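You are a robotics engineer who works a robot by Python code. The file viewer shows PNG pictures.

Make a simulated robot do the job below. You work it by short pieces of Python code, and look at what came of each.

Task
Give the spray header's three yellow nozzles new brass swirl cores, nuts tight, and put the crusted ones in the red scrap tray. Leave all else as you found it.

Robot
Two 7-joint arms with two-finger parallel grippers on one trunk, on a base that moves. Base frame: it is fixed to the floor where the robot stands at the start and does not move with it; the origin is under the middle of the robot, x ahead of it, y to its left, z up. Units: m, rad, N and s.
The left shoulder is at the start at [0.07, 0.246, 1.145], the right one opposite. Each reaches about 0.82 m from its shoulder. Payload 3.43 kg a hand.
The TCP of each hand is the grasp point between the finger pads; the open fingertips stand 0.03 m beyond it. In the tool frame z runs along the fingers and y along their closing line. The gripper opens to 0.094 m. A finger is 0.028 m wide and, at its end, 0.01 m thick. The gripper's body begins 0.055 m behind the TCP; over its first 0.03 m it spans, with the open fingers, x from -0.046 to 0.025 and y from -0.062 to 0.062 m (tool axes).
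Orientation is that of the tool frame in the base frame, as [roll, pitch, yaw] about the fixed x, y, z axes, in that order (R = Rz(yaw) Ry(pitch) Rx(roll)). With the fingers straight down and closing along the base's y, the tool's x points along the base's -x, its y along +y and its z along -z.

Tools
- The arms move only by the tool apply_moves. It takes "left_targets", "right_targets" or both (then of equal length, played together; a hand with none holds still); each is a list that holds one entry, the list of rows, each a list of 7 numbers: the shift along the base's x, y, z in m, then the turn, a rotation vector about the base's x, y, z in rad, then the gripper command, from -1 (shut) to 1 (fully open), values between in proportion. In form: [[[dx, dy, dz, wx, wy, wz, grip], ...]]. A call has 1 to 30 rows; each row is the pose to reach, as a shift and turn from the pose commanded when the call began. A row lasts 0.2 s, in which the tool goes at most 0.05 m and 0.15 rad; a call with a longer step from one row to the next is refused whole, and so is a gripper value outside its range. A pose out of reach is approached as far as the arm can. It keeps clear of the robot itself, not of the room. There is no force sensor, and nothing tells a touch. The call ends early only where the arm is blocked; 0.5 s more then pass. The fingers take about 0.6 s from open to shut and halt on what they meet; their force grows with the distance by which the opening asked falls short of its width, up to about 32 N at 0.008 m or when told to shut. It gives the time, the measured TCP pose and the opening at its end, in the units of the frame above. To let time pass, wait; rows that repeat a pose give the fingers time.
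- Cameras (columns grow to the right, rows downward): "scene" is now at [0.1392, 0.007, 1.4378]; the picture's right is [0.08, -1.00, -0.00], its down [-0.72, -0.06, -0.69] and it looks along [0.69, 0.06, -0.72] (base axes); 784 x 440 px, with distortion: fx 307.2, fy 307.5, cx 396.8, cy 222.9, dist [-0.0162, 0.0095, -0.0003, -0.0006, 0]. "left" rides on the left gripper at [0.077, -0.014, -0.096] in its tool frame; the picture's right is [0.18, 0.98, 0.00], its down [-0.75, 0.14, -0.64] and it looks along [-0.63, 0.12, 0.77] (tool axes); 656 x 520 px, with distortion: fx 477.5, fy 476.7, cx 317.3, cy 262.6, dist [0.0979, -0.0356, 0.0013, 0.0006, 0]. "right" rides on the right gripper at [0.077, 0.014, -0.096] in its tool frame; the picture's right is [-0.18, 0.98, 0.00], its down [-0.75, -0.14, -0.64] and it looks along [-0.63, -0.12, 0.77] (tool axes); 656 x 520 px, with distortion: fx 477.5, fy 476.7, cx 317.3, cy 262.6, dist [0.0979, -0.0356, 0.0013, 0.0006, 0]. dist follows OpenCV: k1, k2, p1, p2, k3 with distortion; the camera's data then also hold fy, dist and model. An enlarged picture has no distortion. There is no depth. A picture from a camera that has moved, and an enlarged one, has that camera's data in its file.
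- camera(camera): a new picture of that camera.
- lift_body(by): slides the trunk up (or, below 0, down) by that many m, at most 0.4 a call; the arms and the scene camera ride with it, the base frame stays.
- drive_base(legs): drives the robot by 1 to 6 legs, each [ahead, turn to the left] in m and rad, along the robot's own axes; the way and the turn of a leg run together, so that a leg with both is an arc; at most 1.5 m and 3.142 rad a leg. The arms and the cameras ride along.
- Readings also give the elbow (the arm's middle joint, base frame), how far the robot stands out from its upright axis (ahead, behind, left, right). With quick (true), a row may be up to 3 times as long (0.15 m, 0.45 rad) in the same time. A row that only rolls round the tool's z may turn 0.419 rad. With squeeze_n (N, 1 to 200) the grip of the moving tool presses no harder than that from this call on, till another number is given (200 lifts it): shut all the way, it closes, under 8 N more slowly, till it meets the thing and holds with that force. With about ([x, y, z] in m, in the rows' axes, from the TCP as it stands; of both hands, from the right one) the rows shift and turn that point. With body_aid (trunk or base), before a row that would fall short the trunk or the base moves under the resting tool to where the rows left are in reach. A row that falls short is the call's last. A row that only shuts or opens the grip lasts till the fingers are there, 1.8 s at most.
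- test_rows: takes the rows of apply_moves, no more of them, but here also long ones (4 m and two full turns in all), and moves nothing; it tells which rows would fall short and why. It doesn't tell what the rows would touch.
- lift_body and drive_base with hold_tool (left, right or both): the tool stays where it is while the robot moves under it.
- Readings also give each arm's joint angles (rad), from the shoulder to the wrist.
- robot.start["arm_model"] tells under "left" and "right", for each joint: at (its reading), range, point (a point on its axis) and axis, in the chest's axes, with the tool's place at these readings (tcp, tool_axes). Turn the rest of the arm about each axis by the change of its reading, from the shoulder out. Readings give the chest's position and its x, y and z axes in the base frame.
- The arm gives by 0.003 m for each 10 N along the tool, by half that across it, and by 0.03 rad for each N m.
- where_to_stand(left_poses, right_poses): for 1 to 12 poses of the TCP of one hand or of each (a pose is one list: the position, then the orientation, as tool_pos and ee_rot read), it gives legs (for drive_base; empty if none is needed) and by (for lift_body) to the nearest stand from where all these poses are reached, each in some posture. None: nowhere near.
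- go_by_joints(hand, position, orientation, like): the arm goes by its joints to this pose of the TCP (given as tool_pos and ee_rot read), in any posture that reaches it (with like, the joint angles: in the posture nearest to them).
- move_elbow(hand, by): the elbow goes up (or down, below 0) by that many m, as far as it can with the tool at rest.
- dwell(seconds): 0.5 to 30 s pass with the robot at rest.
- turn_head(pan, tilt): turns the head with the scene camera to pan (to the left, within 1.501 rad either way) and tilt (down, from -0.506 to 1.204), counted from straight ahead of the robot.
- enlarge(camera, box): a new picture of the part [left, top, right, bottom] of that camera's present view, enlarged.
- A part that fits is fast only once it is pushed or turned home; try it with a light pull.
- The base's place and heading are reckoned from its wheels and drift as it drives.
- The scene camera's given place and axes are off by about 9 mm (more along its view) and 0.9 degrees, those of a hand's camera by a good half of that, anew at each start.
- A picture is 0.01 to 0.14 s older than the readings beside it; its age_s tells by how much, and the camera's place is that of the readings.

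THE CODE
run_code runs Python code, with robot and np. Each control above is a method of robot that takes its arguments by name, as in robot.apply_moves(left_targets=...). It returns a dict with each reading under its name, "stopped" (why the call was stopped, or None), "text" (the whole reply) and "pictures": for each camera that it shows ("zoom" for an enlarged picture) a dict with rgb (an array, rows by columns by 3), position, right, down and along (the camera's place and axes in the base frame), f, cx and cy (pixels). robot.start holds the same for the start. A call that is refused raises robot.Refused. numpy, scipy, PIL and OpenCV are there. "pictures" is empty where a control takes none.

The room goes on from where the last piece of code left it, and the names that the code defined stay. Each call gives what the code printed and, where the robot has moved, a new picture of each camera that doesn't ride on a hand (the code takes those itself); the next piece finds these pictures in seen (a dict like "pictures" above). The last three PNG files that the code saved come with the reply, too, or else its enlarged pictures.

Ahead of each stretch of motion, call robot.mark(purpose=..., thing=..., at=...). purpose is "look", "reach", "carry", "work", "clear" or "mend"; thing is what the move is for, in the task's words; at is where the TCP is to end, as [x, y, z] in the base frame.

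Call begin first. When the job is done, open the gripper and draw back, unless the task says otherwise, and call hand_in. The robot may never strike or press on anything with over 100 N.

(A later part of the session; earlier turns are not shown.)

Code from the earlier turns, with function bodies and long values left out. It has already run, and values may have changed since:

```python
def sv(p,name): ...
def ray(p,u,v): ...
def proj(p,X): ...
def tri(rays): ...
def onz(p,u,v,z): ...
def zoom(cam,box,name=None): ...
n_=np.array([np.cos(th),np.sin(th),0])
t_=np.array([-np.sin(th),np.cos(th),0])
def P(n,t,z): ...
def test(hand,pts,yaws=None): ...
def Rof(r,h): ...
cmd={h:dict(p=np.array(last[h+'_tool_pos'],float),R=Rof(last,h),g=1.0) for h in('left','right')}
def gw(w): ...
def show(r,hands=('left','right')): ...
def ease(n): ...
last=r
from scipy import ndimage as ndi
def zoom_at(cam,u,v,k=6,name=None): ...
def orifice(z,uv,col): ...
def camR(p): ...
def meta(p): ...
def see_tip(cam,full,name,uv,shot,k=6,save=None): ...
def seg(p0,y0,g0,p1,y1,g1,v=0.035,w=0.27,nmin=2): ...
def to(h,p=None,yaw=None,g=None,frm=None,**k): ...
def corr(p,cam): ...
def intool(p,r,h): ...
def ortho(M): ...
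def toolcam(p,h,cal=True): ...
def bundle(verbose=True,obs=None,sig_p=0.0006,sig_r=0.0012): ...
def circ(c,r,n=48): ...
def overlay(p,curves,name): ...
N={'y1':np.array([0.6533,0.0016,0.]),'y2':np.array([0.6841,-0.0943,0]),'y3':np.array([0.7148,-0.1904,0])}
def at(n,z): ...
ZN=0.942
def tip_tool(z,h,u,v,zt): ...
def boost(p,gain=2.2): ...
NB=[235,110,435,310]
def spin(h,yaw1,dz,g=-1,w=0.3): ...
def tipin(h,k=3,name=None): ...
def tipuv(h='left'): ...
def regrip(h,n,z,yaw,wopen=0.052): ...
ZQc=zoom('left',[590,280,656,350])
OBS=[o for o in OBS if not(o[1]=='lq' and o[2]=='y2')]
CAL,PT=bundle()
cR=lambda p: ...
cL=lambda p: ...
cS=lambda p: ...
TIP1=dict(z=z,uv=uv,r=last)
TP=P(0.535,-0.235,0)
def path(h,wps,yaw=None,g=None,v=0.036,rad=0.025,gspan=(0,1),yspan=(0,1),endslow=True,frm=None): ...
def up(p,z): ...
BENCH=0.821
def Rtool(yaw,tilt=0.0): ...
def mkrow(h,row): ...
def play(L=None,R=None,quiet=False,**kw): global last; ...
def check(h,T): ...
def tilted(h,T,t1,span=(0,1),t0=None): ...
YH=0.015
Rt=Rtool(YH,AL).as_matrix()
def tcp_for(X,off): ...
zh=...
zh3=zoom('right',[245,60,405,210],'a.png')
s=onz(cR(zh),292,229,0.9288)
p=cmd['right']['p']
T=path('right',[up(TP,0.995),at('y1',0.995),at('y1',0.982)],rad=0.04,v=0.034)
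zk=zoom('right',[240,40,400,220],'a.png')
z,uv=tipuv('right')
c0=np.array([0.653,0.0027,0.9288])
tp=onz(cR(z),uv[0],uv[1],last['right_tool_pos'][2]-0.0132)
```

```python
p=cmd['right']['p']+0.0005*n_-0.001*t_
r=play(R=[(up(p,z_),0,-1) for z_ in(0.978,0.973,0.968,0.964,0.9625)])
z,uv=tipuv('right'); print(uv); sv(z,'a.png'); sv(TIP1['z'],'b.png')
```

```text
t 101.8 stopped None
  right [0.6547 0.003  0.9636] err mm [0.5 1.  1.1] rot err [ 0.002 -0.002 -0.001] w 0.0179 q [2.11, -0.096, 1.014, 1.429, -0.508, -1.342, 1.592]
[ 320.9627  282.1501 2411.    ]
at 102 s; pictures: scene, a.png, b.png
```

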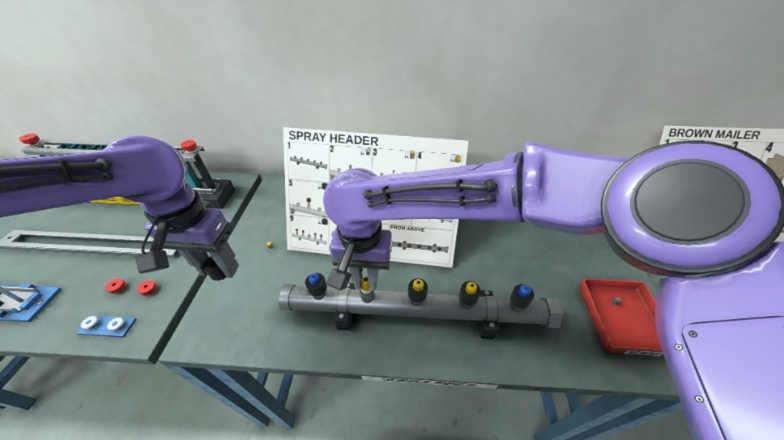

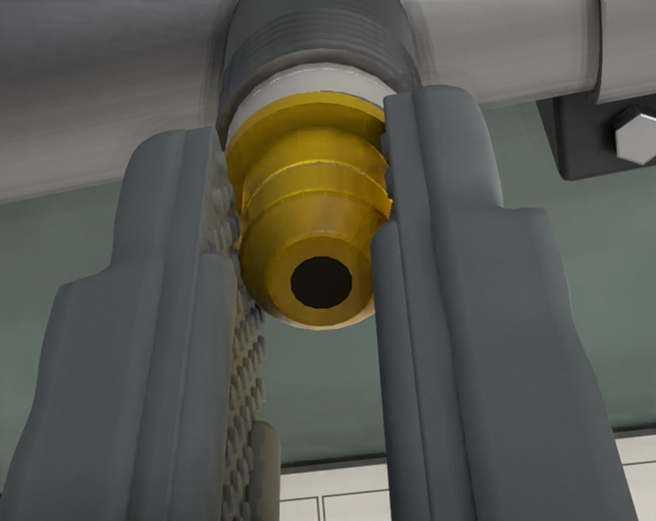

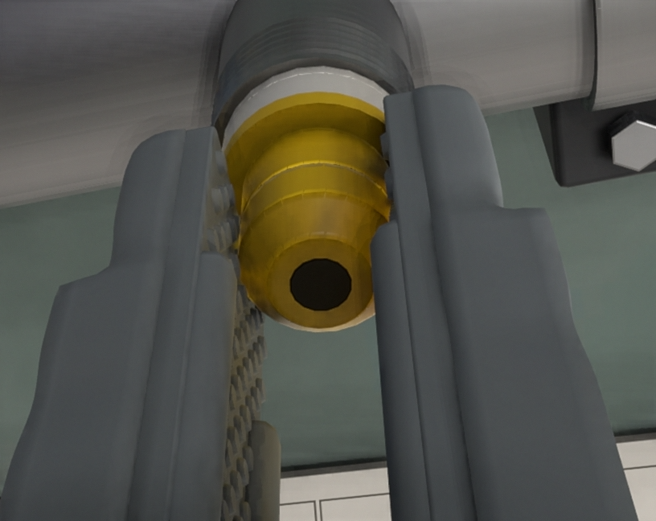

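```python
robot.mark(purpose='clear',thing='tip of the first yellow nozzle',at=list(up(cmd['right']['p'],0.99)))
p=cmd['right']['p'].copy()
r=play(R=[(up(p,0.9635),0,gw(0.026)),(up(p,0.9635),0,gw(0.038))],quiet=True)
z,uv=tipuv('right'); print(uv); sv(z,'b.png')
RW=P(0.58,-0.53,1.03)
TR=path('right',[up(p,1.02),RW],g=gw(0.04),rad=0.03,v=0.04)
def nut_tcp(n,z,yaw,offx=0.001):
    return at(n,z)-Rtool(yaw).as_matrix()[:,0]*offx
N['y1']=np.array([0.6531,0.0028,0]); Y0=0.8
robot.mark(purpose='carry',thing='nut of the first yellow nozzle',at=list(at('y1',0.947)))
TL=path('left',[nut_tcp('y1',1.02,Y0),nut_tcp('y1',0.991,Y0)],yaw=Y0,rad=0.03,v=0.032)
TL=[(cmd['left']['p'],0,-1)]*2+TL
print(len(TL),len(TR),min(np.linalg.norm(TL[min(i,len(TL)-1)][0]-TR[min(i,len(TR)-1)][0]) for i in range(20)))
r=play(L=TL,R=TR)
zl=zoom('left',[235,30,435,230]); sv(zl,'a.png')
c0=up(N['y1'],0.9288); nc=np.array(last['left_tool_pos'])+Rtool(Y0).as_matrix()[:,0]*0.001
overlay(cL(zl),[circ(c0,0.0125),circ(c0+[0,0,0.0025],0.0125),circ(c0-[0,0,0.006],0.0125),circ(nc-[0,0,0.0075],0.019),circ(nc-[0,0,0.033],0.019)],'c.png')
```

```text
[ 318.5689  289.6555 2415.    ]
12 12 0.2571947445501101
t 106.0 stopped None
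  left [0.6541 0.0032 0.9921] err mm [ 0.5 -0.5  1.1] rot err [ 0.    -0.002  0.004] w 0.0371 q [2.602, 0.096, 0.518, 1.89, -0.178, -1.0, 1.787]
  right [ 0.7123 -0.33    1.0297] err mm [-0.1  1.4 -0.3] rot err [ 0.003 -0.    -0.001] w 0.0401 q [2.56, 1.012, 0.716, 2.142, -0.658, -1.639, 1.363]
at 106 s; pictures: scene, b.png, a.png, c.png
```

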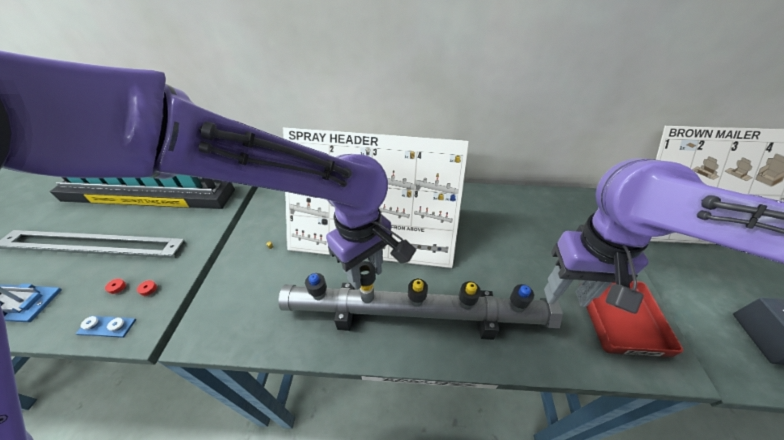

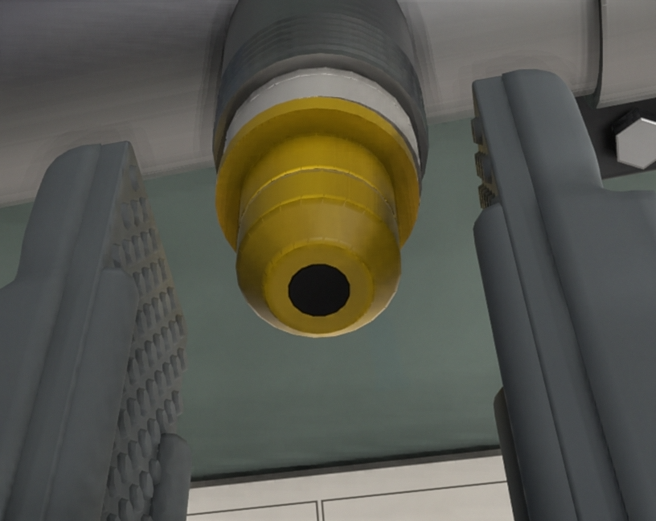

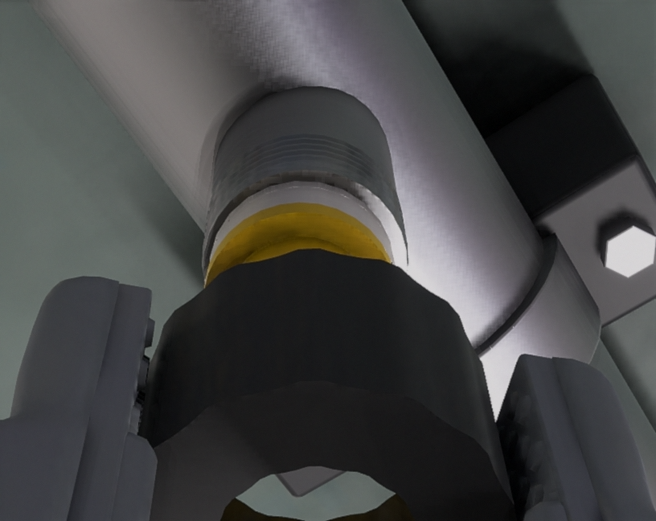

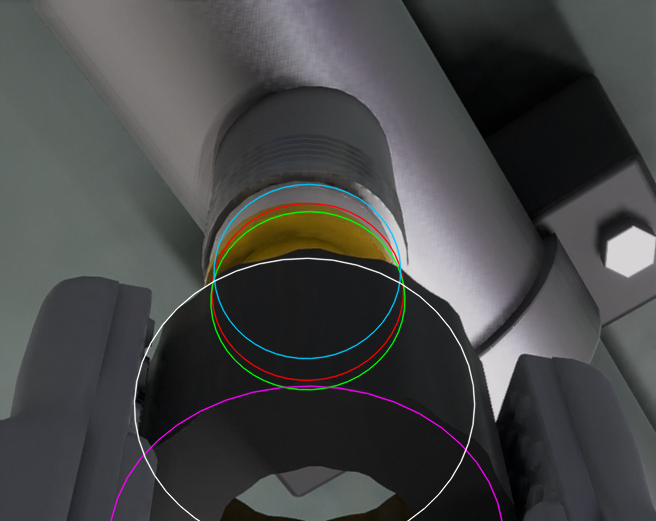

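```python
p=cmd['left']['p'].copy()
r=play(L=[(up(p,z_),Y0,-1) for z_ in(0.985,0.976,0.967,0.960,0.954,0.950,0.9465)])
z,uv=tipuv(); print(uv); sv(boost(z,1.5),'a.png')
```

```text
t 107.7 stopped None
  left [0.6542 0.0042 0.9482] err mm [0.6 0.5 1.7] rot err [ 0.    -0.004  0.004] w 0.0371 q [2.517, 0.059, 0.49, 1.901, -0.258, -0.873, 1.78]
[ 319.7633  400.6698 3219.    ]
at 108 s; pictures: scene, a.png
```

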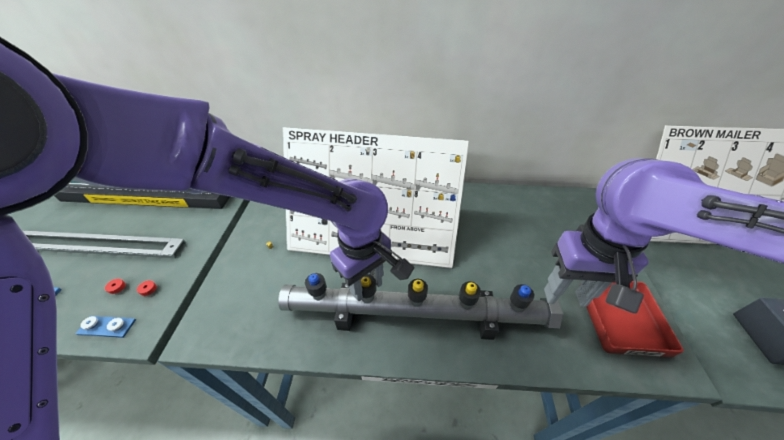

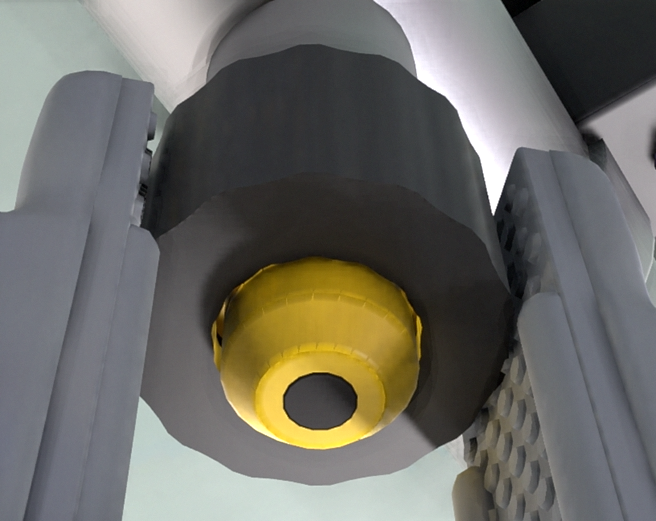

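```python
robot.mark(purpose='work',thing='nut of the first yellow nozzle',at=list(at('y1',0.942)))
T=spin('left',-3.8,-0.0015)
T=[(at('y1',p[2])+(cmd['left']['p']-at('y1',cmd['left']['p'][2]))*(1-(i+1)/len(T)),y,g) for i,(p,y,g) in enumerate(T)]
if check('left',T):
    r=play(L=T)
    z,uv=tipuv(); print(uv); sv(boost(z,1.5),'a.png'); print([l for l in r['text'].split('\n') if 'allow' in l])
```

```text
t 111.6 stopped None
  left [0.6549 0.0035 0.948 ] err mm [1.8 0.7 3. ] rot err [0.004 0.002 0.004] w 0.037 q [1.829, 0.618, 1.276, 1.897, -0.925, -1.642, -2.07]
[ 322.7859  417.4076 3270.    ]
["left joints allow a turn about the tool's z of: [1.571, -6.283]"]
at 112 s; pictures: scene, a.png
```

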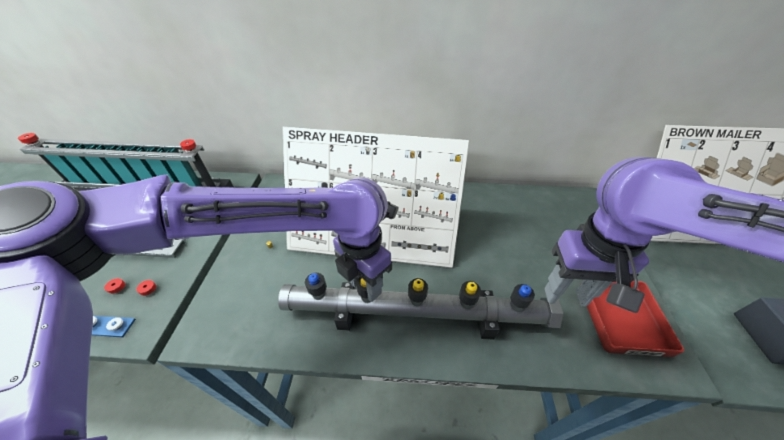

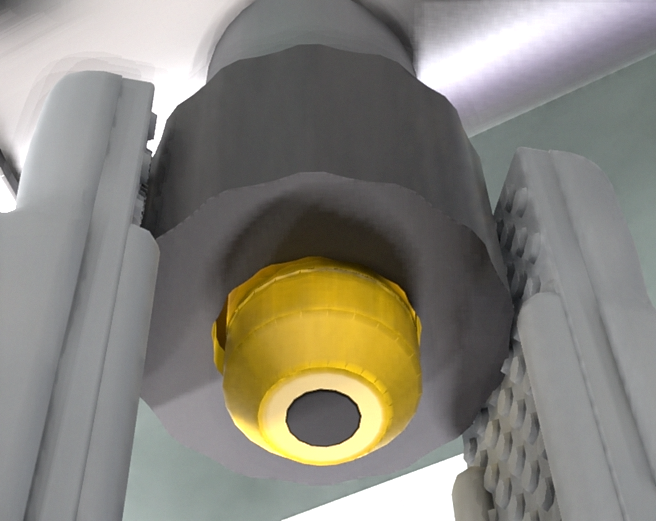

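```python
N['y1']=np.array([0.6537,0.003,0])
for zg in(0.9462,0.9443):
    r=regrip('left','y1',zg,2.0)
    r=play(L=[(cmd['left']['p'],cmd['left']['yaw'],-1)],quiet=True)
    z,uv=tipuv(); print(uv); v0=uv[1]
    r=play(L=spin('left',-3.8,-0.0022,w=0.33))
    z,uv=tipuv(); print(uv,uv[1]-v0); sv(boost(z,1.5),'a.png')
    if uv[1]-v0<7: break
```

```text
t 116.1 stopped None
  left [0.6517 0.0025 0.9473] err mm [-2.  -0.5  1.1] rot err [-0.001  0.001  0.   ] w 0.0521 q [2.62, -0.192, 0.337, 1.899, 0.195, -0.803, 2.606]
[ 323.079  419.526 3264.   ]
t 121.6 stopped None
  left [0.6551 0.0031 0.9447] err mm [1.4 0.1 0.7] rot err [ 0.004 -0.     0.003] w 0.0373 q [1.805, 0.62, 1.286, 1.897, -0.942, -1.646, -2.065]
[ 322.5987  434.7484 3334.    ] 15.222308663267313
t 126.0 stopped None
  left [0.6538 0.0031 0.9429] err mm [ 0.1  0.1 -1.4] rot err [0.    0.001 0.001] w 0.0518 q [2.608, -0.176, 0.346, 1.895, 0.159, -0.799, 2.634]
[ 323.4765  438.9037 3343.    ]
t 131.4 stopped None
  left [0.6549 0.0036 0.9429] err mm [1.2 0.6 0.8] rot err [0.003 0.001 0.005] w 0.0375 q [1.789, 0.623, 1.302, 1.894, -0.946, -1.658, -2.059]
[ 323.1331  455.1128 3441.    ] 16.20907858926637
at 131 s; pictures: scene, a.png
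```

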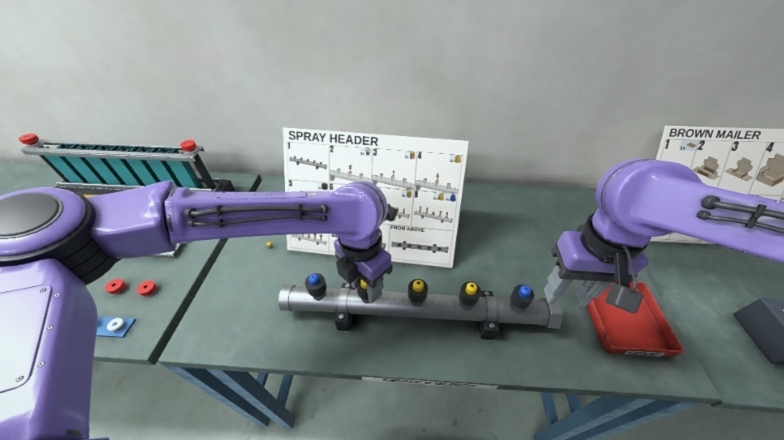

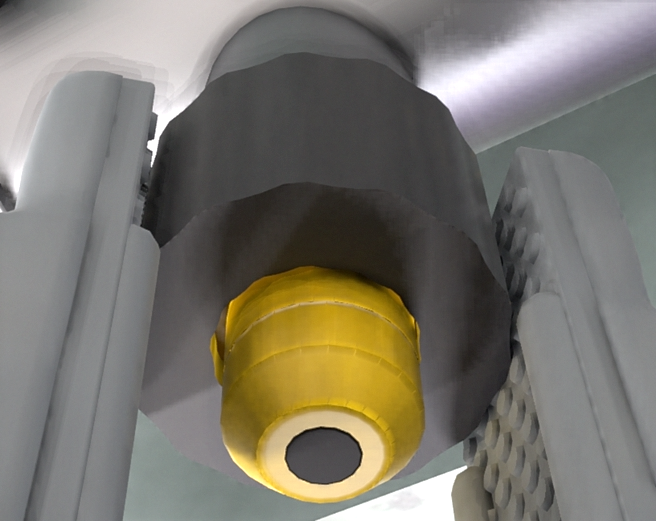

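```python
def lag(h='left'): return (Rof(last,h)*cmd[h]['R'].inv()).as_rotvec()[2]
r=regrip('left','y1',0.9425,2.0)
r=play(L=[(cmd['left']['p'],cmd['left']['yaw'],-1)],quiet=True)
z,uv=tipuv(); print(uv); sv(boost(z,1.5),'a.png')
r=play(L=spin('left',0.0,-0.0007,w=0.3))
z,uv=tipuv(); print(uv,lag()); sv(boost(z,1.5),'b.png')
for i in range(6):
    if lag()>0.015: break
    r=play(L=[(cmd['left']['p'],cmd['left']['yaw']-a,-1) for a in(0.15,0.3,0.45)])
    z,uv=tipuv(); print(uv,lag()); sv(boost(z,1.5),'c.png')
    break
```

```text
t 136.0 stopped None
  left [0.6522 0.003  0.9431] err mm [-1.5  0.   0.6] rot err [ 0.    -0.002  0.005] w 0.0521 q [2.604, -0.171, 0.349, 1.901, 0.147, -0.792, 2.642]
[ 324.3111  443.9825 3420.    ]
t 138.9 stopped None
  left [0.6539 0.003  0.9435] err mm [0.2 0.  1.7] rot err [-0.001 -0.003  0.01 ] w 0.0368 q [2.381, 0.25, 0.641, 1.901, -0.555, -1.004, 1.251]
[ 315.6644  445.2727 3454.    ] 0.01009025490651726
t 140.1 stopped None
  left [0.6539 0.0029 0.9434] err mm [ 0.2 -0.1  1.6] rot err [-0.005 -0.003  0.009] w 0.0368 q [2.314, 0.328, 0.721, 1.899, -0.648, -1.087, 0.897]
[ 313.343   447.4457 3464.    ] 0.008898133570066679
at 140 s; pictures: scene, a.png, b.png, c.png
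```

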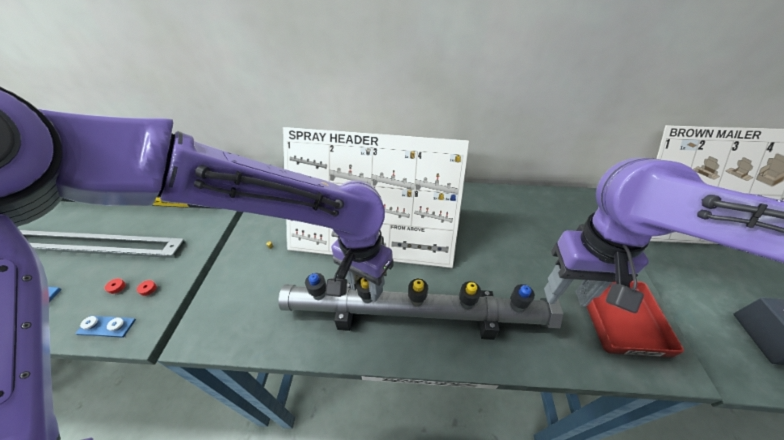

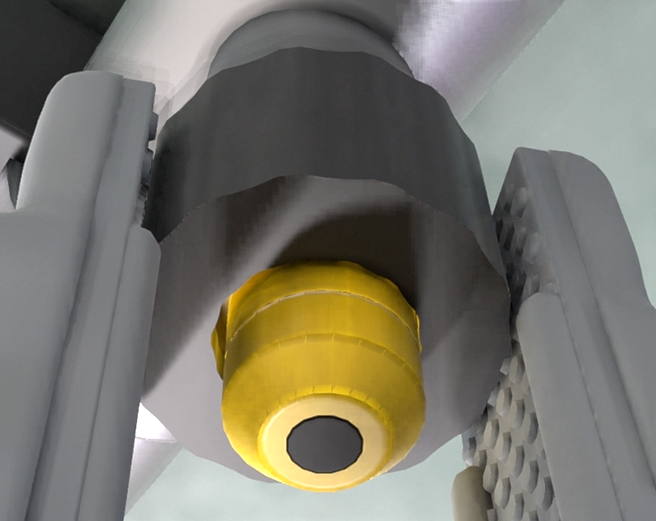

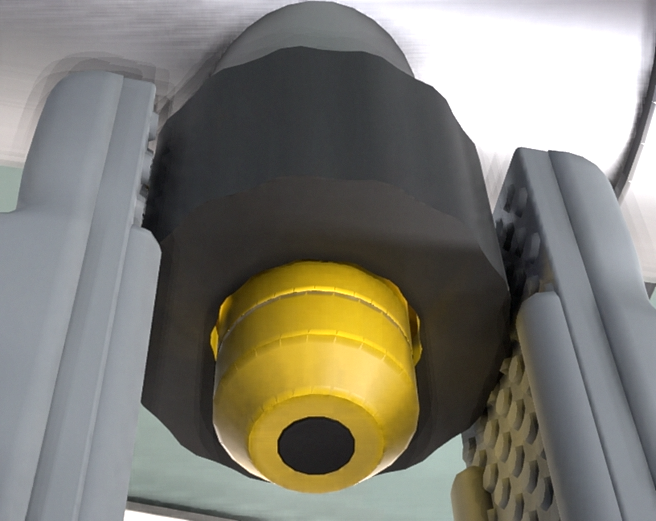

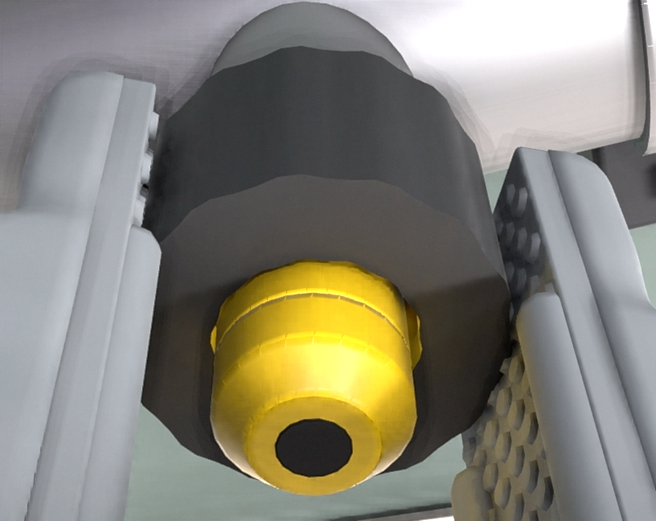

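```python
def lobes(z):
    """bottom edge profile of the nut (near side), for slip tracking"""
    g=ndi.gaussian_filter(z['rgb'].astype(float).sum(2),1.2)
    return g
for i in range(2):
    r=play(L=[(cmd['left']['p'],cmd['left']['yaw']-a,-1) for a in(0.15,0.3,0.45)])
    z,uv=tipuv(); print(cmd['left']['yaw'],uv,lag()); sv(boost(z,1.5),'abc'[i]+'.png')
    if lag()>0.016: break
```

```text
t 141.2 stopped None
  left [0.6539 0.0029 0.9433] err mm [ 0.2 -0.1  1.5] rot err [-0.005 -0.001  0.022] w 0.0368 q [2.234, 0.401, 0.806, 1.897, -0.73, -1.178, 0.546]
-0.9 [ 312.2635  449.3564 3420.    ] 0.02190010832902068
at 141 s; pictures: scene, a.png
```

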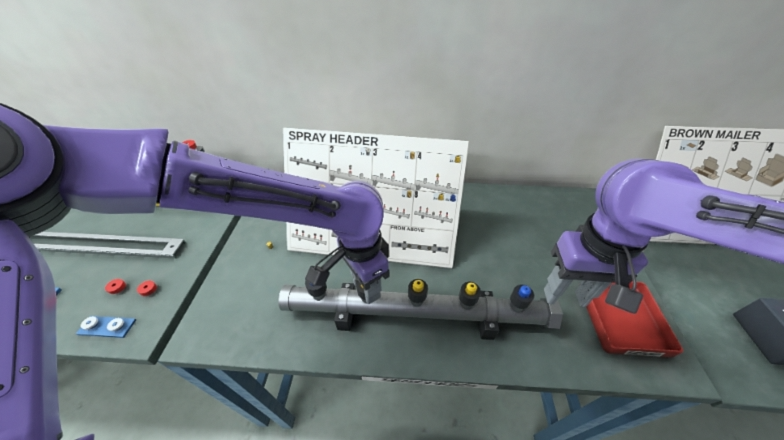

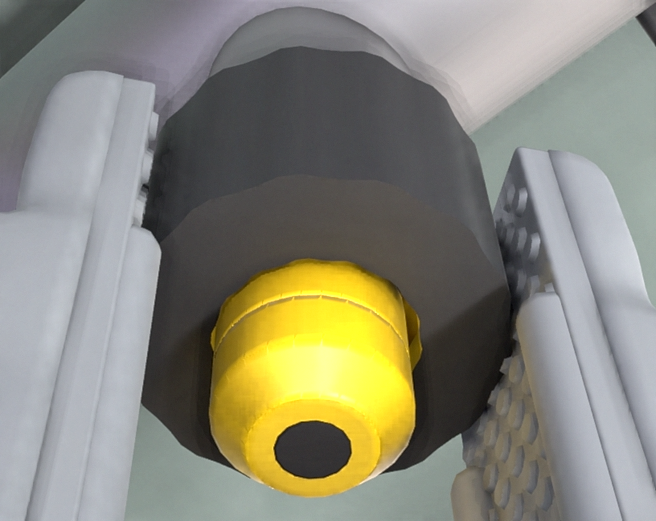

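```python
for i in range(2):
    r=play(L=[(cmd['left']['p'],cmd['left']['yaw']-a,-1) for a in(0.06,0.12)])
    z,uv=tipuv(); print(cmd['left']['yaw'],uv,lag()); sv(boost(z,1.5),'abc'[i]+'.png')
    if lag()>0.04: break
```

```text
t 142.2 stopped None
  left [0.653  0.0046 0.9432] err mm [-0.7  1.6  1.4] rot err [ 0.003 -0.001  0.017] w 0.0369 q [2.22, 0.414, 0.824, 1.899, -0.745, -1.199, 0.442]
-1.02 [ 310.1221  462.1675 3349.    ] 0.01690603920364051
t 143.1 stopped None
  left [0.6539 0.0045 0.943 ] err mm [0.2 1.5 1.2] rot err [ 0.002 -0.002  0.016] w 0.0373 q [2.204, 0.426, 0.841, 1.897, -0.759, -1.216, 0.335]
-1.1400000000000001 [ 311.2977  457.261  3379.    ] 0.015907337499560963
at 143 s; pictures: scene, a.png, b.png
```

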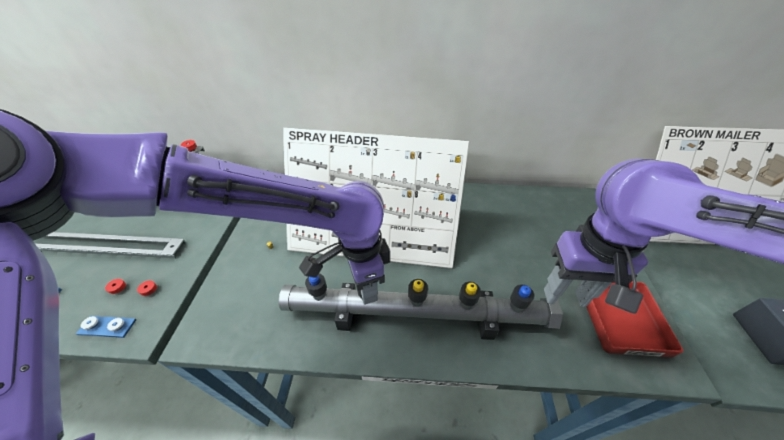

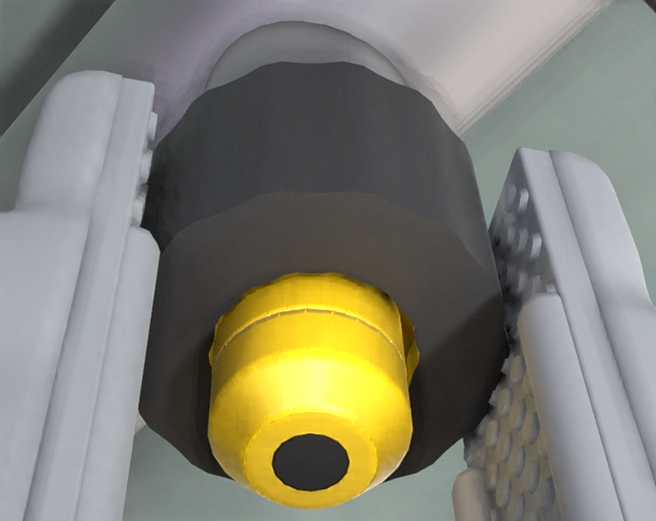

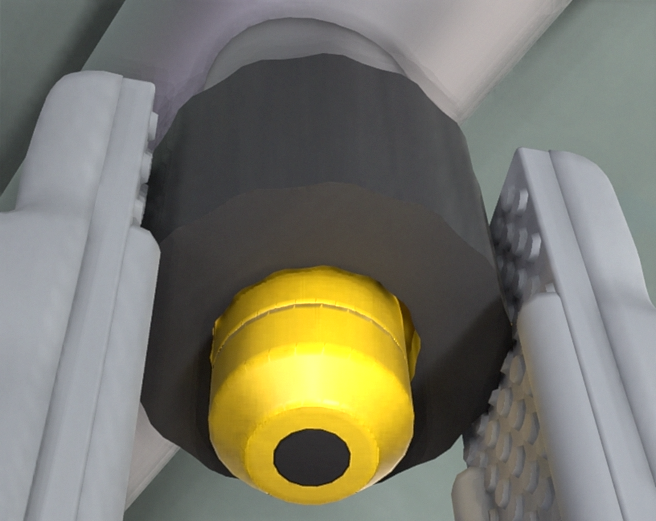

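```python
YA,YB=-4.4,2.1
N['y2']=PT['y2']+[0.0005,0.0004,0]; N['y3']=PT['y3']+[0.0005,0.0004,0]
robot.mark(purpose='clear',thing='nut of the first yellow nozzle',at=list(at('y1',1.0)))
p=cmd['left']['p'].copy(); y=cmd['left']['yaw']
pre=[(at('y1',1.0),y,0),(at('y2',1.0),-3.0,0),(at('y2',0.99),YA,0),(at('y2',ZN),YA,0),(at('y2',ZN),-2.0,0),(at('y2',ZN),0,0),(at('y2',ZN),YB,0)]
print(check('left',pre))
r=play(L=[(p,y,gw(0.054))],quiet=True)
robot.mark(purpose='reach',thing='nut of the second yellow nozzle',at=list(at('y2',ZN)))
T=path('left',[at('y1',1.012),at('y2',1.012),at('y2',0.992)],g=gw(0.054),rad=0.02,v=0.015)
n=len(T); s=np.arange(1,n+1)/n; s=0.5*s+0.5*(3*s*s-2*s**3)
T=[(q,y+(YA-y)*k,g) for (q,_,g),k in zip(T,s)]; print(n,np.abs(np.diff([t[1] for t in T])).max())
r=play(L=T,quick=True)
Lz=robot.camera(camera='left')['pictures']['left']; sv(Lz,'a.png')
zz=see_tip('left',Lz,'y2',proj(cL(Lz),PT['y2'])[0],'l8',k=3)
print('tip in tool',tip_tool(zz,'left',OBS[-1][4],OBS[-1][5],last['left_tool_pos'][2]-0.9508))
zs2=zoom('scene',[290,250,450,340],'c.png')
```

```text
True
14 0.2898833819241986
t 147.5 stopped None
  left [ 0.6836 -0.0917  0.9919] err mm [-0.5  0.5 -0.1] rot err [-0.001  0.001 -0.002] w 0.0539 q [1.693, 0.323, 1.546, 1.67, -0.834, -1.916, -2.438]
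left y2 [   7.2  334.3  254.4 3060. ]
tip in tool [ 0.0005 -0.0017  0.0411]
at 147 s; pictures: scene, a.png, c.png
```

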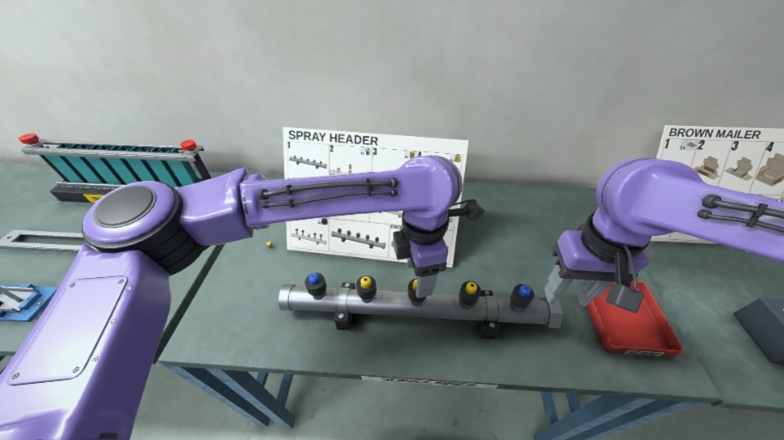

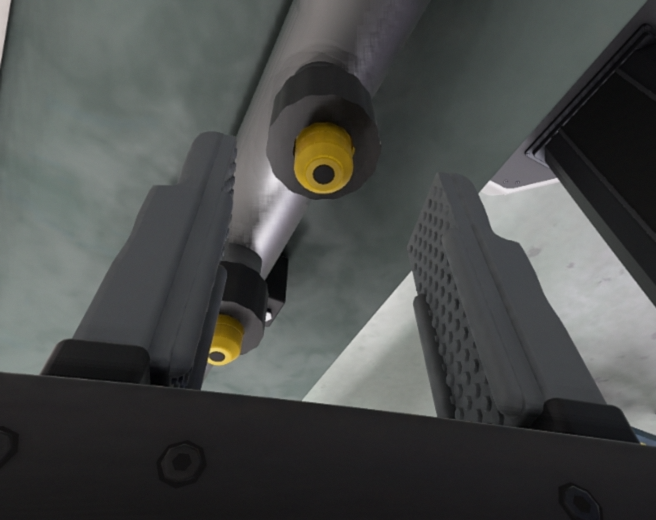

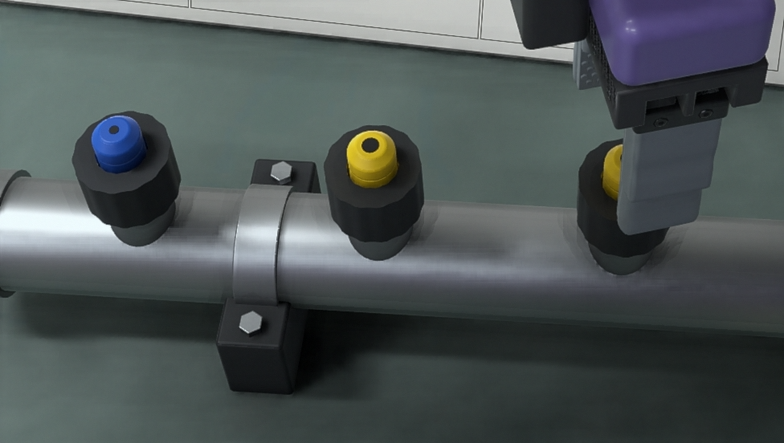

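```python
N['y2']=np.array([0.6845,-0.092,0])
def grip_nut(n,z):
    r=play(L=to('left',at(n,z),v=0.018)+[(at(n,z),cmd['left']['yaw'],gw(0.045))],quiet=True)
    r=play(L=[(cmd['left']['p'],cmd['left']['yaw'],-1)])
    zz,uv=tipuv(); print(uv,tip_tool(zz,'left',uv[0],uv[1],last['left_tool_pos'][2]-0.9508)); return zz,uv
def break_loose(yaw1,dz):
    p0=cmd['left']['p'].copy(); y0=cmd['left']['yaw']
    a=[0.06,0.18,0.38]; k=int(np.ceil((yaw1-y0-0.38-0.15)/0.33)); a+=list(0.38+(yaw1-y0-0.38-0.15)*np.arange(1,k+1)/k)+[yaw1-y0]
    return [(p0+[0,0,dz*x/(yaw1-y0)],y0+x,-1) for x in a]
z,uv=grip_nut('y2',ZN); sv(boost(z,1.5),'a.png'); Y2REF=dict(z=z,uv=uv); v0=uv[1]
robot.mark(purpose='work',thing='nut of the second yellow nozzle',at=list(at('y2',0.95)))
r=play(L=break_loose(YB,0.0023))
z,uv=tipuv(); print(uv,uv[1]-v0); sv(boost(z,1.5),'b.png')
```

```text
t 149.7 stopped None
  left [ 0.685  -0.0933  0.9414] err mm [ 0.5 -1.3 -0.6] rot err [-0.     0.     0.001] w 0.0364 q [1.606, 0.323, 1.513, 1.674, -0.96, -1.843, -2.468]
[ 317.3615  458.627  3397.    ] [ 0.0007 -0.0002 -0.0094]
t 155.0 stopped None
  left [ 0.6844 -0.0917  0.9444] err mm [-0.1  0.3  0.1] rot err [ 0.    -0.003 -0.041] w 0.0364 q [2.512, -0.269, 0.536, 1.681, 0.079, -0.927, 3.004]
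[ 316.6361  443.0356 3287.    ] -15.591429077303758
at 155 s; pictures: scene, a.png, b.png
```

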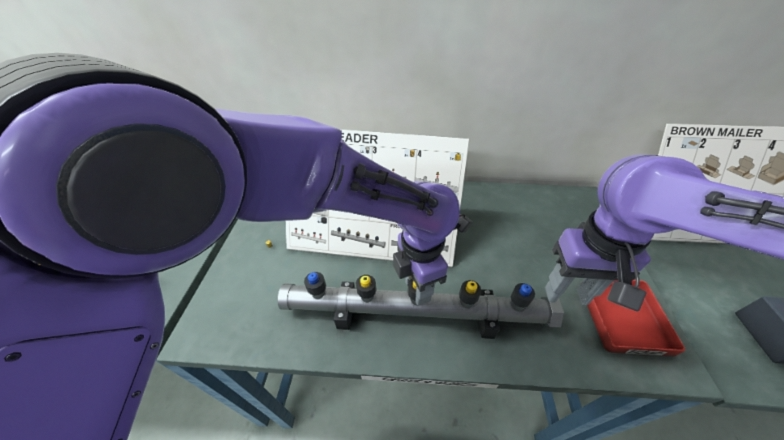

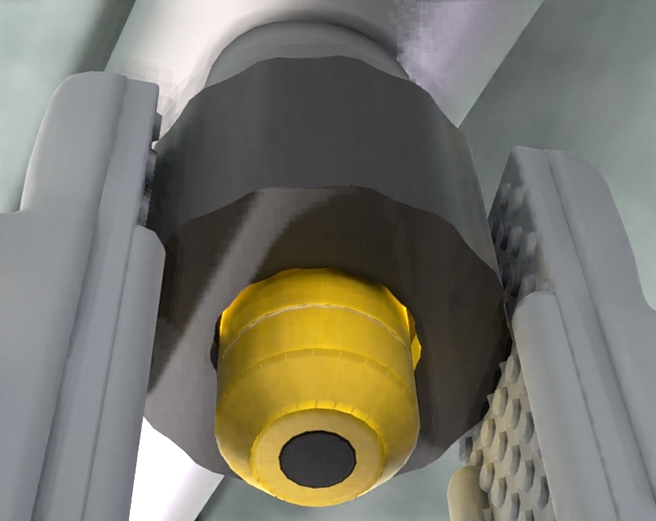

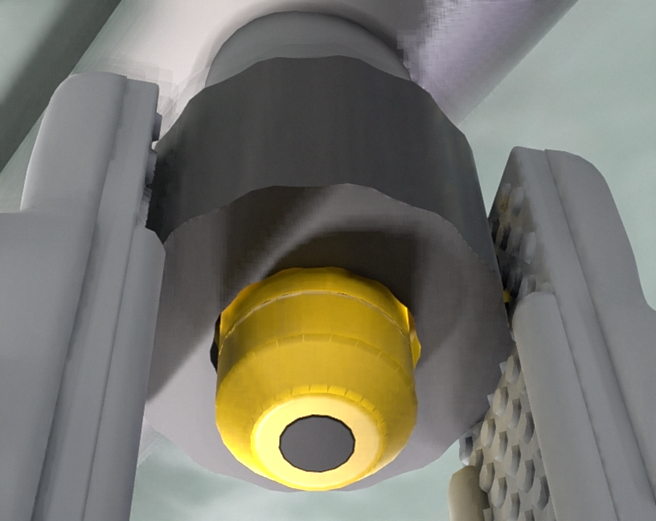

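```python
print(last['text'])
YA,YB=-4.6,1.9
r=regrip('left','y2',0.9442,YA)
print(lag())
```

```text
time: 155.0
left_tool_pos: [0.6844, -0.0917, 0.9444]
left_ee_rot: [-3.139, -0.002, -0.795]
left_gripper_width: 0.0364
left_joint angles: [2.512, -0.269, 0.536, 1.681, 0.079, -0.927, 3.004]
left_elbow: [0.4432, 0.0048, 1.3467]
right_tool_pos: [0.7131, -0.3311, 1.0302]
right_ee_rot: [3.141, -0.002, -2.855]
right_gripper_width: 0.0401
right_joint angles: [2.569, 1.009, 0.719, 2.136, -0.641, -1.651, 1.365]
right_elbow: [0.5537, -0.6241, 1.2721]
left joints allow a turn about the tool's z of: [6.283, 0.0]
trunk travel left (down, up): [-0.72, 0.12]
robot x, y, heading: [0.247, -0.2098, 0.286]
stands out: [0.53, 0.272, 0.313, 0.56]
chest position: [0.2451, -0.2124, 1.1407]
chest axes: [[0.9591, 0.2831, -0.0012], [-0.2831, 0.9591, 0.0004], [0.0013, -0.0001, 1.0]]
head pan, tilt: [0.08, 0.803]
t 160.1 stopped None
  left [ 0.6832 -0.0925  0.9448] err mm [-1.3 -0.5  0.6] rot err [ 0.001  0.001 -0.045] w 0.0524 q [1.47, 0.319, 1.656, 1.674, -0.995, -2.005, -2.632]
-0.04509235218507761
at 160 s; pictures: scene
```

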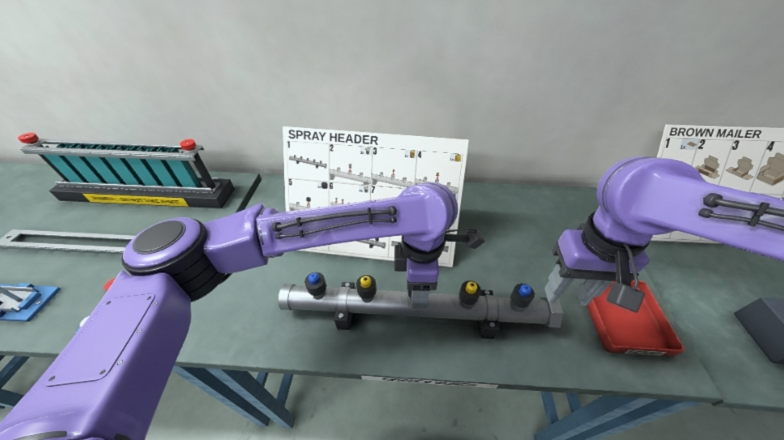

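```python
cmd['left']['yaw']-=0.044; cmd['left']['R']=Rtool(cmd['left']['yaw'])
r=play(L=[(cmd['left']['p'],cmd['left']['yaw'],-1)],quiet=True)
z,uv=tipuv(); print(uv); v0=uv[1]
r=play(L=spin('left',YB,0.0023,w=0.34))
z,uv=tipuv(); print(uv,uv[1]-v0); sv(boost(z,1.5),'a.png')
assert abs(lag())<0.02
r=regrip('left','y2',0.9464,YA)
r=play(L=[(cmd['left']['p'],cmd['left']['yaw'],-1)],quiet=True)
z,uv=tipuv(); print(uv); v0=uv[1]; Y2G=dict(z=z,uv=uv,r=last); sv(boost(z,1.5),'b.png')
print(tip_tool(z,'left',uv[0],uv[1],last['left_tool_pos'][2]-0.9508))
r=play(L=spin('left',YB,0.0043,w=0.34))
z,uv=tipuv(); print(uv,uv[1]-v0); sv(boost(z,1.5),'c.png')
```

```text
[ 317.8611  438.9014 3326.    ]
t 165.9 stopped None
  left [ 0.684  -0.0916  0.946 ] err mm [-0.5  0.4 -0.5] rot err [0.003 0.001 0.005] w 0.0367 q [2.494, -0.239, 0.559, 1.676, 0.028, -0.946, 2.894]
[ 317.4518  422.8253 3229.    ] -16.076050122285096
t 170.9 stopped None
  left [ 0.6849 -0.0922  0.9463] err mm [ 0.4 -0.2 -0.1] rot err [-0.002 -0.     0.002] w 0.0518 q [1.468, 0.321, 1.669, 1.679, -0.99, -2.018, -2.578]
[ 316.7746  422.0178 3257.    ]
[ 0.0004 -0.0001 -0.0042]
t 176.6 stopped None
  left [ 0.6835 -0.0917  0.9505] err mm [-1.   0.3 -0.2] rot err [-0.001 -0.004  0.005] w 0.0371 q [2.505, -0.232, 0.565, 1.682, 0.026, -0.949, 2.896]
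[ 308.1376  392.9488 3103.    ] -29.0690485333605
at 177 s; pictures: scene, a.png, b.png, c.png
```

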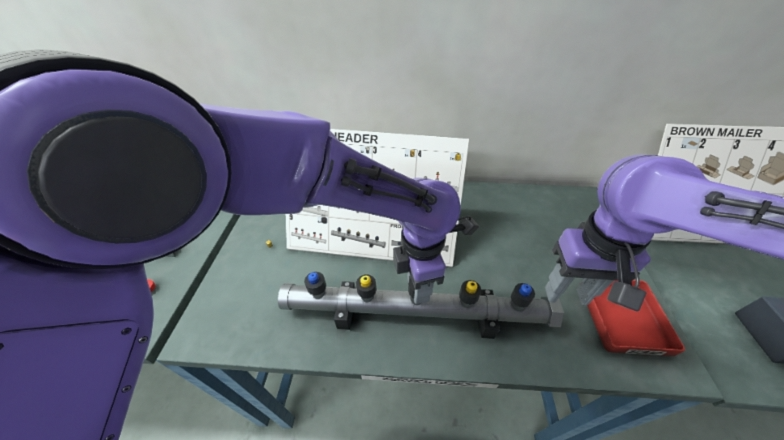

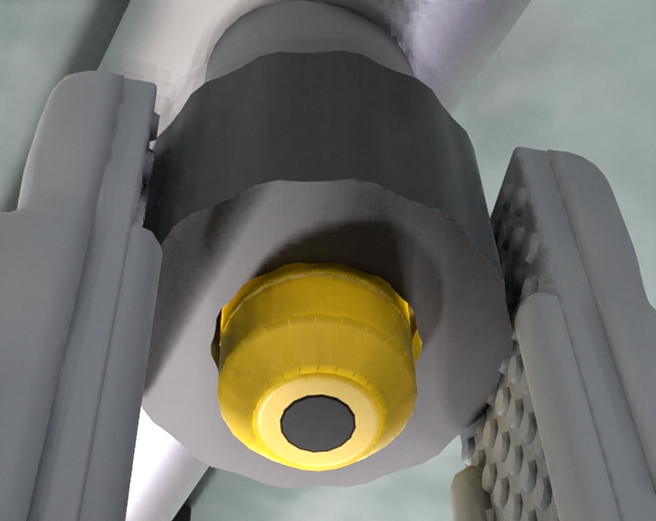

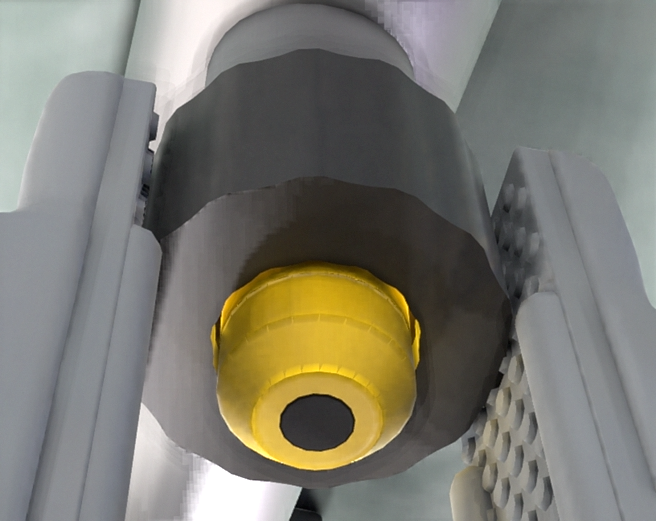

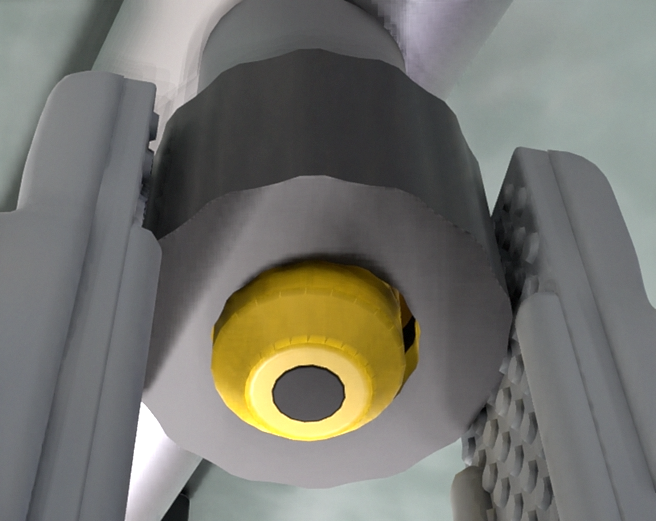

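```python
NP=P(0.535,-0.07,0)
robot.mark(purpose='carry',thing='nut of the second yellow nozzle',at=list(up(NP,0.854)))
p=cmd['left']['p']-0.0006*Rtool(YB).as_matrix()[:,1]
lift=[(p+[0,0,d],YB,-1) for d in (0.005,0.014,0.028,0.045)]
T=path('left',[up(p,1.012),P(0.56,-0.10,1.012),up(NP,0.96),up(NP,0.862)],yaw=0.0,rad=0.04,v=0.03,frm=lift[-1],yspan=(0,1))
# turn evenly over the first 15 rows
n=len(T); k=np.clip(np.arange(1,n+1)/14,0,1)
T=[(q,YB*(1-a),g) for (q,_,g),a in zip(T,k)]
TL=lift+T; print(len(TL))
for q,y,g in TL[3:]: print(round(q@n_,3),round(q@t_,3),round(q[2],3),round(y,2),end=' | ')
TR=path('right',[at('y2',1.02),at('y2',0.995)],g=gw(0.04),rad=0.03,v=0.03)
TR=[(cmd['right']['p'],0,cmd['right']['g'])]*(len(TL)-len(TR))+TR
print(min(np.linalg.norm((a[0]-b[0])[:2]) for a,b in zip(TL,TR)),check('left',TL),check('right',TR))
```

```text
23
0.626 -0.293 0.996 1.9 | 0.626 -0.293 1.002 1.76 | 0.624 -0.287 1.009 1.63 | 0.619 -0.273 1.011 1.49 | 0.613 -0.257 1.012 1.36 | 0.607 -0.237 1.012 1.22 | 0.599 -0.215 1.012 1.09 | 0.591 -0.191 1.012 0.95 | 0.583 -0.167 1.012 0.81 | 0.574 -0.141 1.012 0.68 | 0.565 -0.116 1.009 0.54 | 0.554 -0.094 0.998 0.41 | 0.544 -0.081 0.978 0.27 | 0.538 -0.073 0.955 0.14 | 0.535 -0.07 0.932 0.0 | 0.535 -0.07 0.911 0.0 | 0.535 -0.07 0.893 0.0 | 0.535 -0.07 0.879 0.0 | 0.535 -0.07 0.868 0.0 | 0.535 -0.07 0.862 0.0 | right right hand would fall short: row 19, 20, 21, 22, 23 (row 19: the arm would meet the other arm; short by 0.023 m and 0.0 rad; the last pose is in reach with the trunk moved by -0.3 m; with body_aid the robot looks for a place from which the rows are in reach)
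0.24086438232609655 True False
at 177 s; pictures: scene
```

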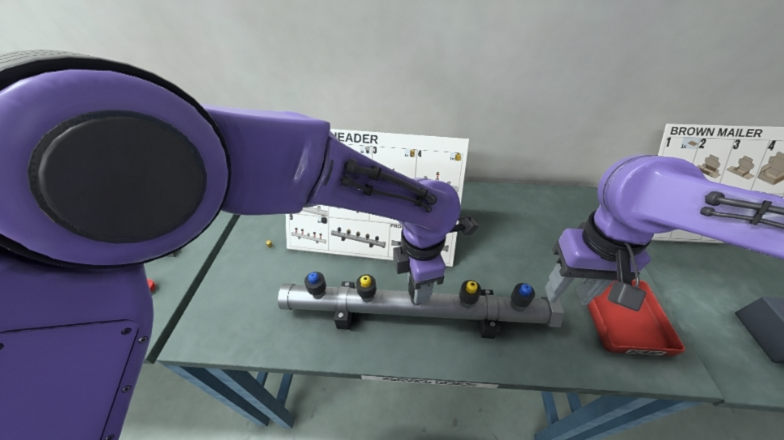

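```python
def check2(TL,TR):
    n=max(len(TL),len(TR)); TL=list(TL)+[TL[-1]]*(n-len(TL)); TR=list(TR)+[TR[-1]]*(n-len(TR))
    idx=np.unique(np.linspace(0,n-1,min(n,30)).round().astype(int))
    t=robot.test_rows(left_targets=[[mkrow('left',TL[i]) for i in idx]],right_targets=[[mkrow('right',TR[i]) for i in idx]])['text']
    ok='every row' in t
    if not ok: print(t)
    return ok
if check2(TL,TR):
    r=play(L=TL,R=TR)
    Rr=robot.camera(camera='right')['pictures']['right']; sv(Rr,'a.png')
    z,uv=tipuv('right'); print(uv,tip_tool(z,'right',uv[0],uv[1],last['right_tool_pos'][2]-0.9508))
    sv(robot.camera(camera='left')['pictures']['left'],'b.png')
```

```text
t 182.0 stopped None
  left [0.5303 0.0941 0.8625] err mm [-1.   0.2  0.5] rot err [0.002 0.    0.001] w 0.0371 q [2.363, 0.731, 0.422, 2.321, -1.206, -0.949, 1.463]
  right [ 0.6846 -0.0909  0.9965] err mm [0.1 1.1 1.5] rot err [ 0.001  0.    -0.001] w 0.0401 q [2.231, 0.222, 0.99, 1.707, -0.541, -1.368, 1.539]
[ 310.8733  150.2163 1863.    ] [ 0.0002 -0.0011  0.0457]
at 182 s; pictures: scene, a.png, b.png
```

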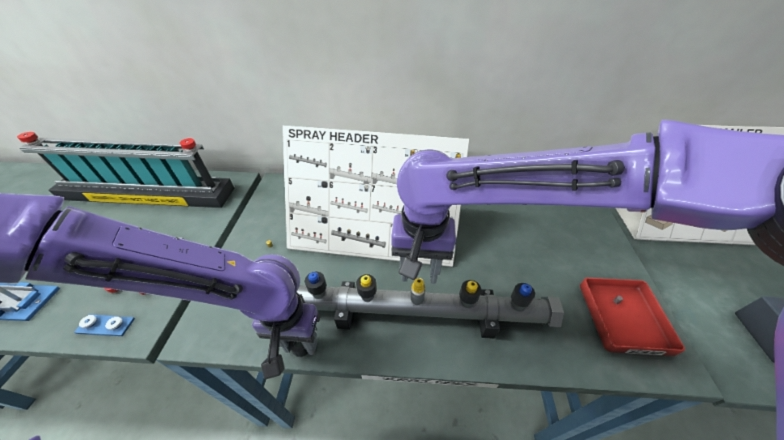

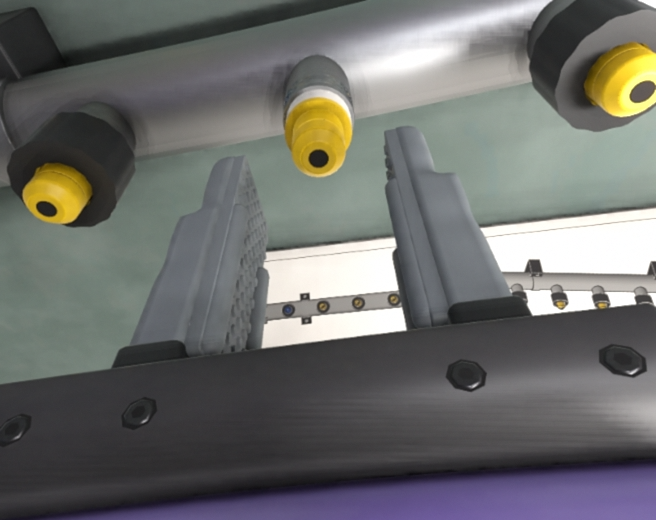

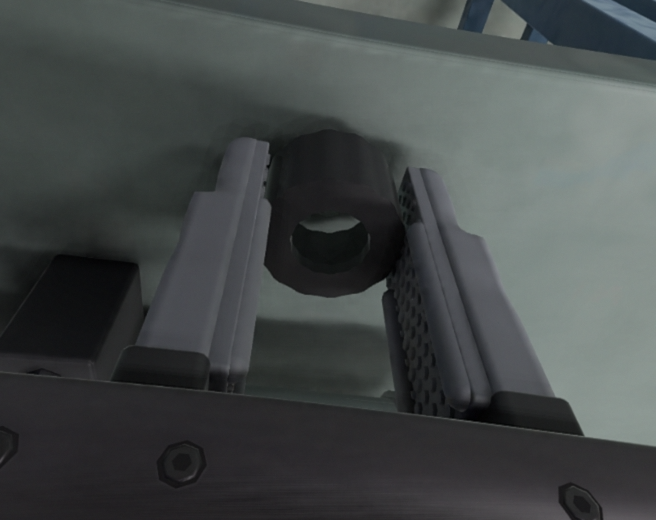

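```python
RN2=at('y2',0)-0.001*t_
TL=[(up(NP,0.857),0,-1),(up(NP,0.854),0,-1),(up(NP,0.8528),0,-1)]
TR=[(up(RN2,z_),0,cmd['right']['g']) for z_ in(0.984,0.971,0.9645)]
r=play(L=TL,R=TR)
zn_a=zoom('left',NB)
r=play(L=[(up(NP,0.8535),0,gw(0.056))],R=[(up(RN2,0.9645),0,-1)])
zn_b=zoom('left',NB); sv(boost(zn_b,1.5),'a.png'); NUTSET=dict(z=zn_b,r=last)
z,uv=tipuv('right'); print(uv,tip_tool(z,'right',uv[0],uv[1],last['right_tool_pos'][2]-0.9508)); TIP2=dict(z=z,uv=uv,r=last)
sv(ZQc,'b.png')
zcl=zoom('scene',[225,205,335,270],'c.png')
```

```text
t 183.2 stopped None
  left [0.5312 0.0936 0.8536] err mm [-0.1 -0.3  0.8] rot err [0.002 0.002 0.002] w 0.0371 q [2.335, 0.719, 0.417, 2.313, -1.237, -0.925, 1.471]
  right [ 0.6851 -0.0908  0.9631] err mm [ 0.3  2.2 -1.4] rot err [ 0.001  0.    -0.001] w 0.0401 q [2.189, 0.201, 0.949, 1.717, -0.604, -1.286, 1.527]
t 183.7 stopped None
  left [0.5313 0.0938 0.8535] err mm [-0.  -0.1  0. ] rot err [0.002 0.002 0.002] w 0.0557 q [2.335, 0.719, 0.417, 2.313, -1.237, -0.925, 1.471]
  right [ 0.684  -0.0925  0.9656] err mm [-0.8  0.5  1.1] rot err [0.001 0.001 0.001] w 0.0177 q [2.19, 0.201, 0.949, 1.717, -0.602, -1.288, 1.527]
[ 319.8954  282.9118 2437.    ] [ 0.     -0.0002  0.0148]
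at 184 s; pictures: scene, a.png, b.png, c.png
```

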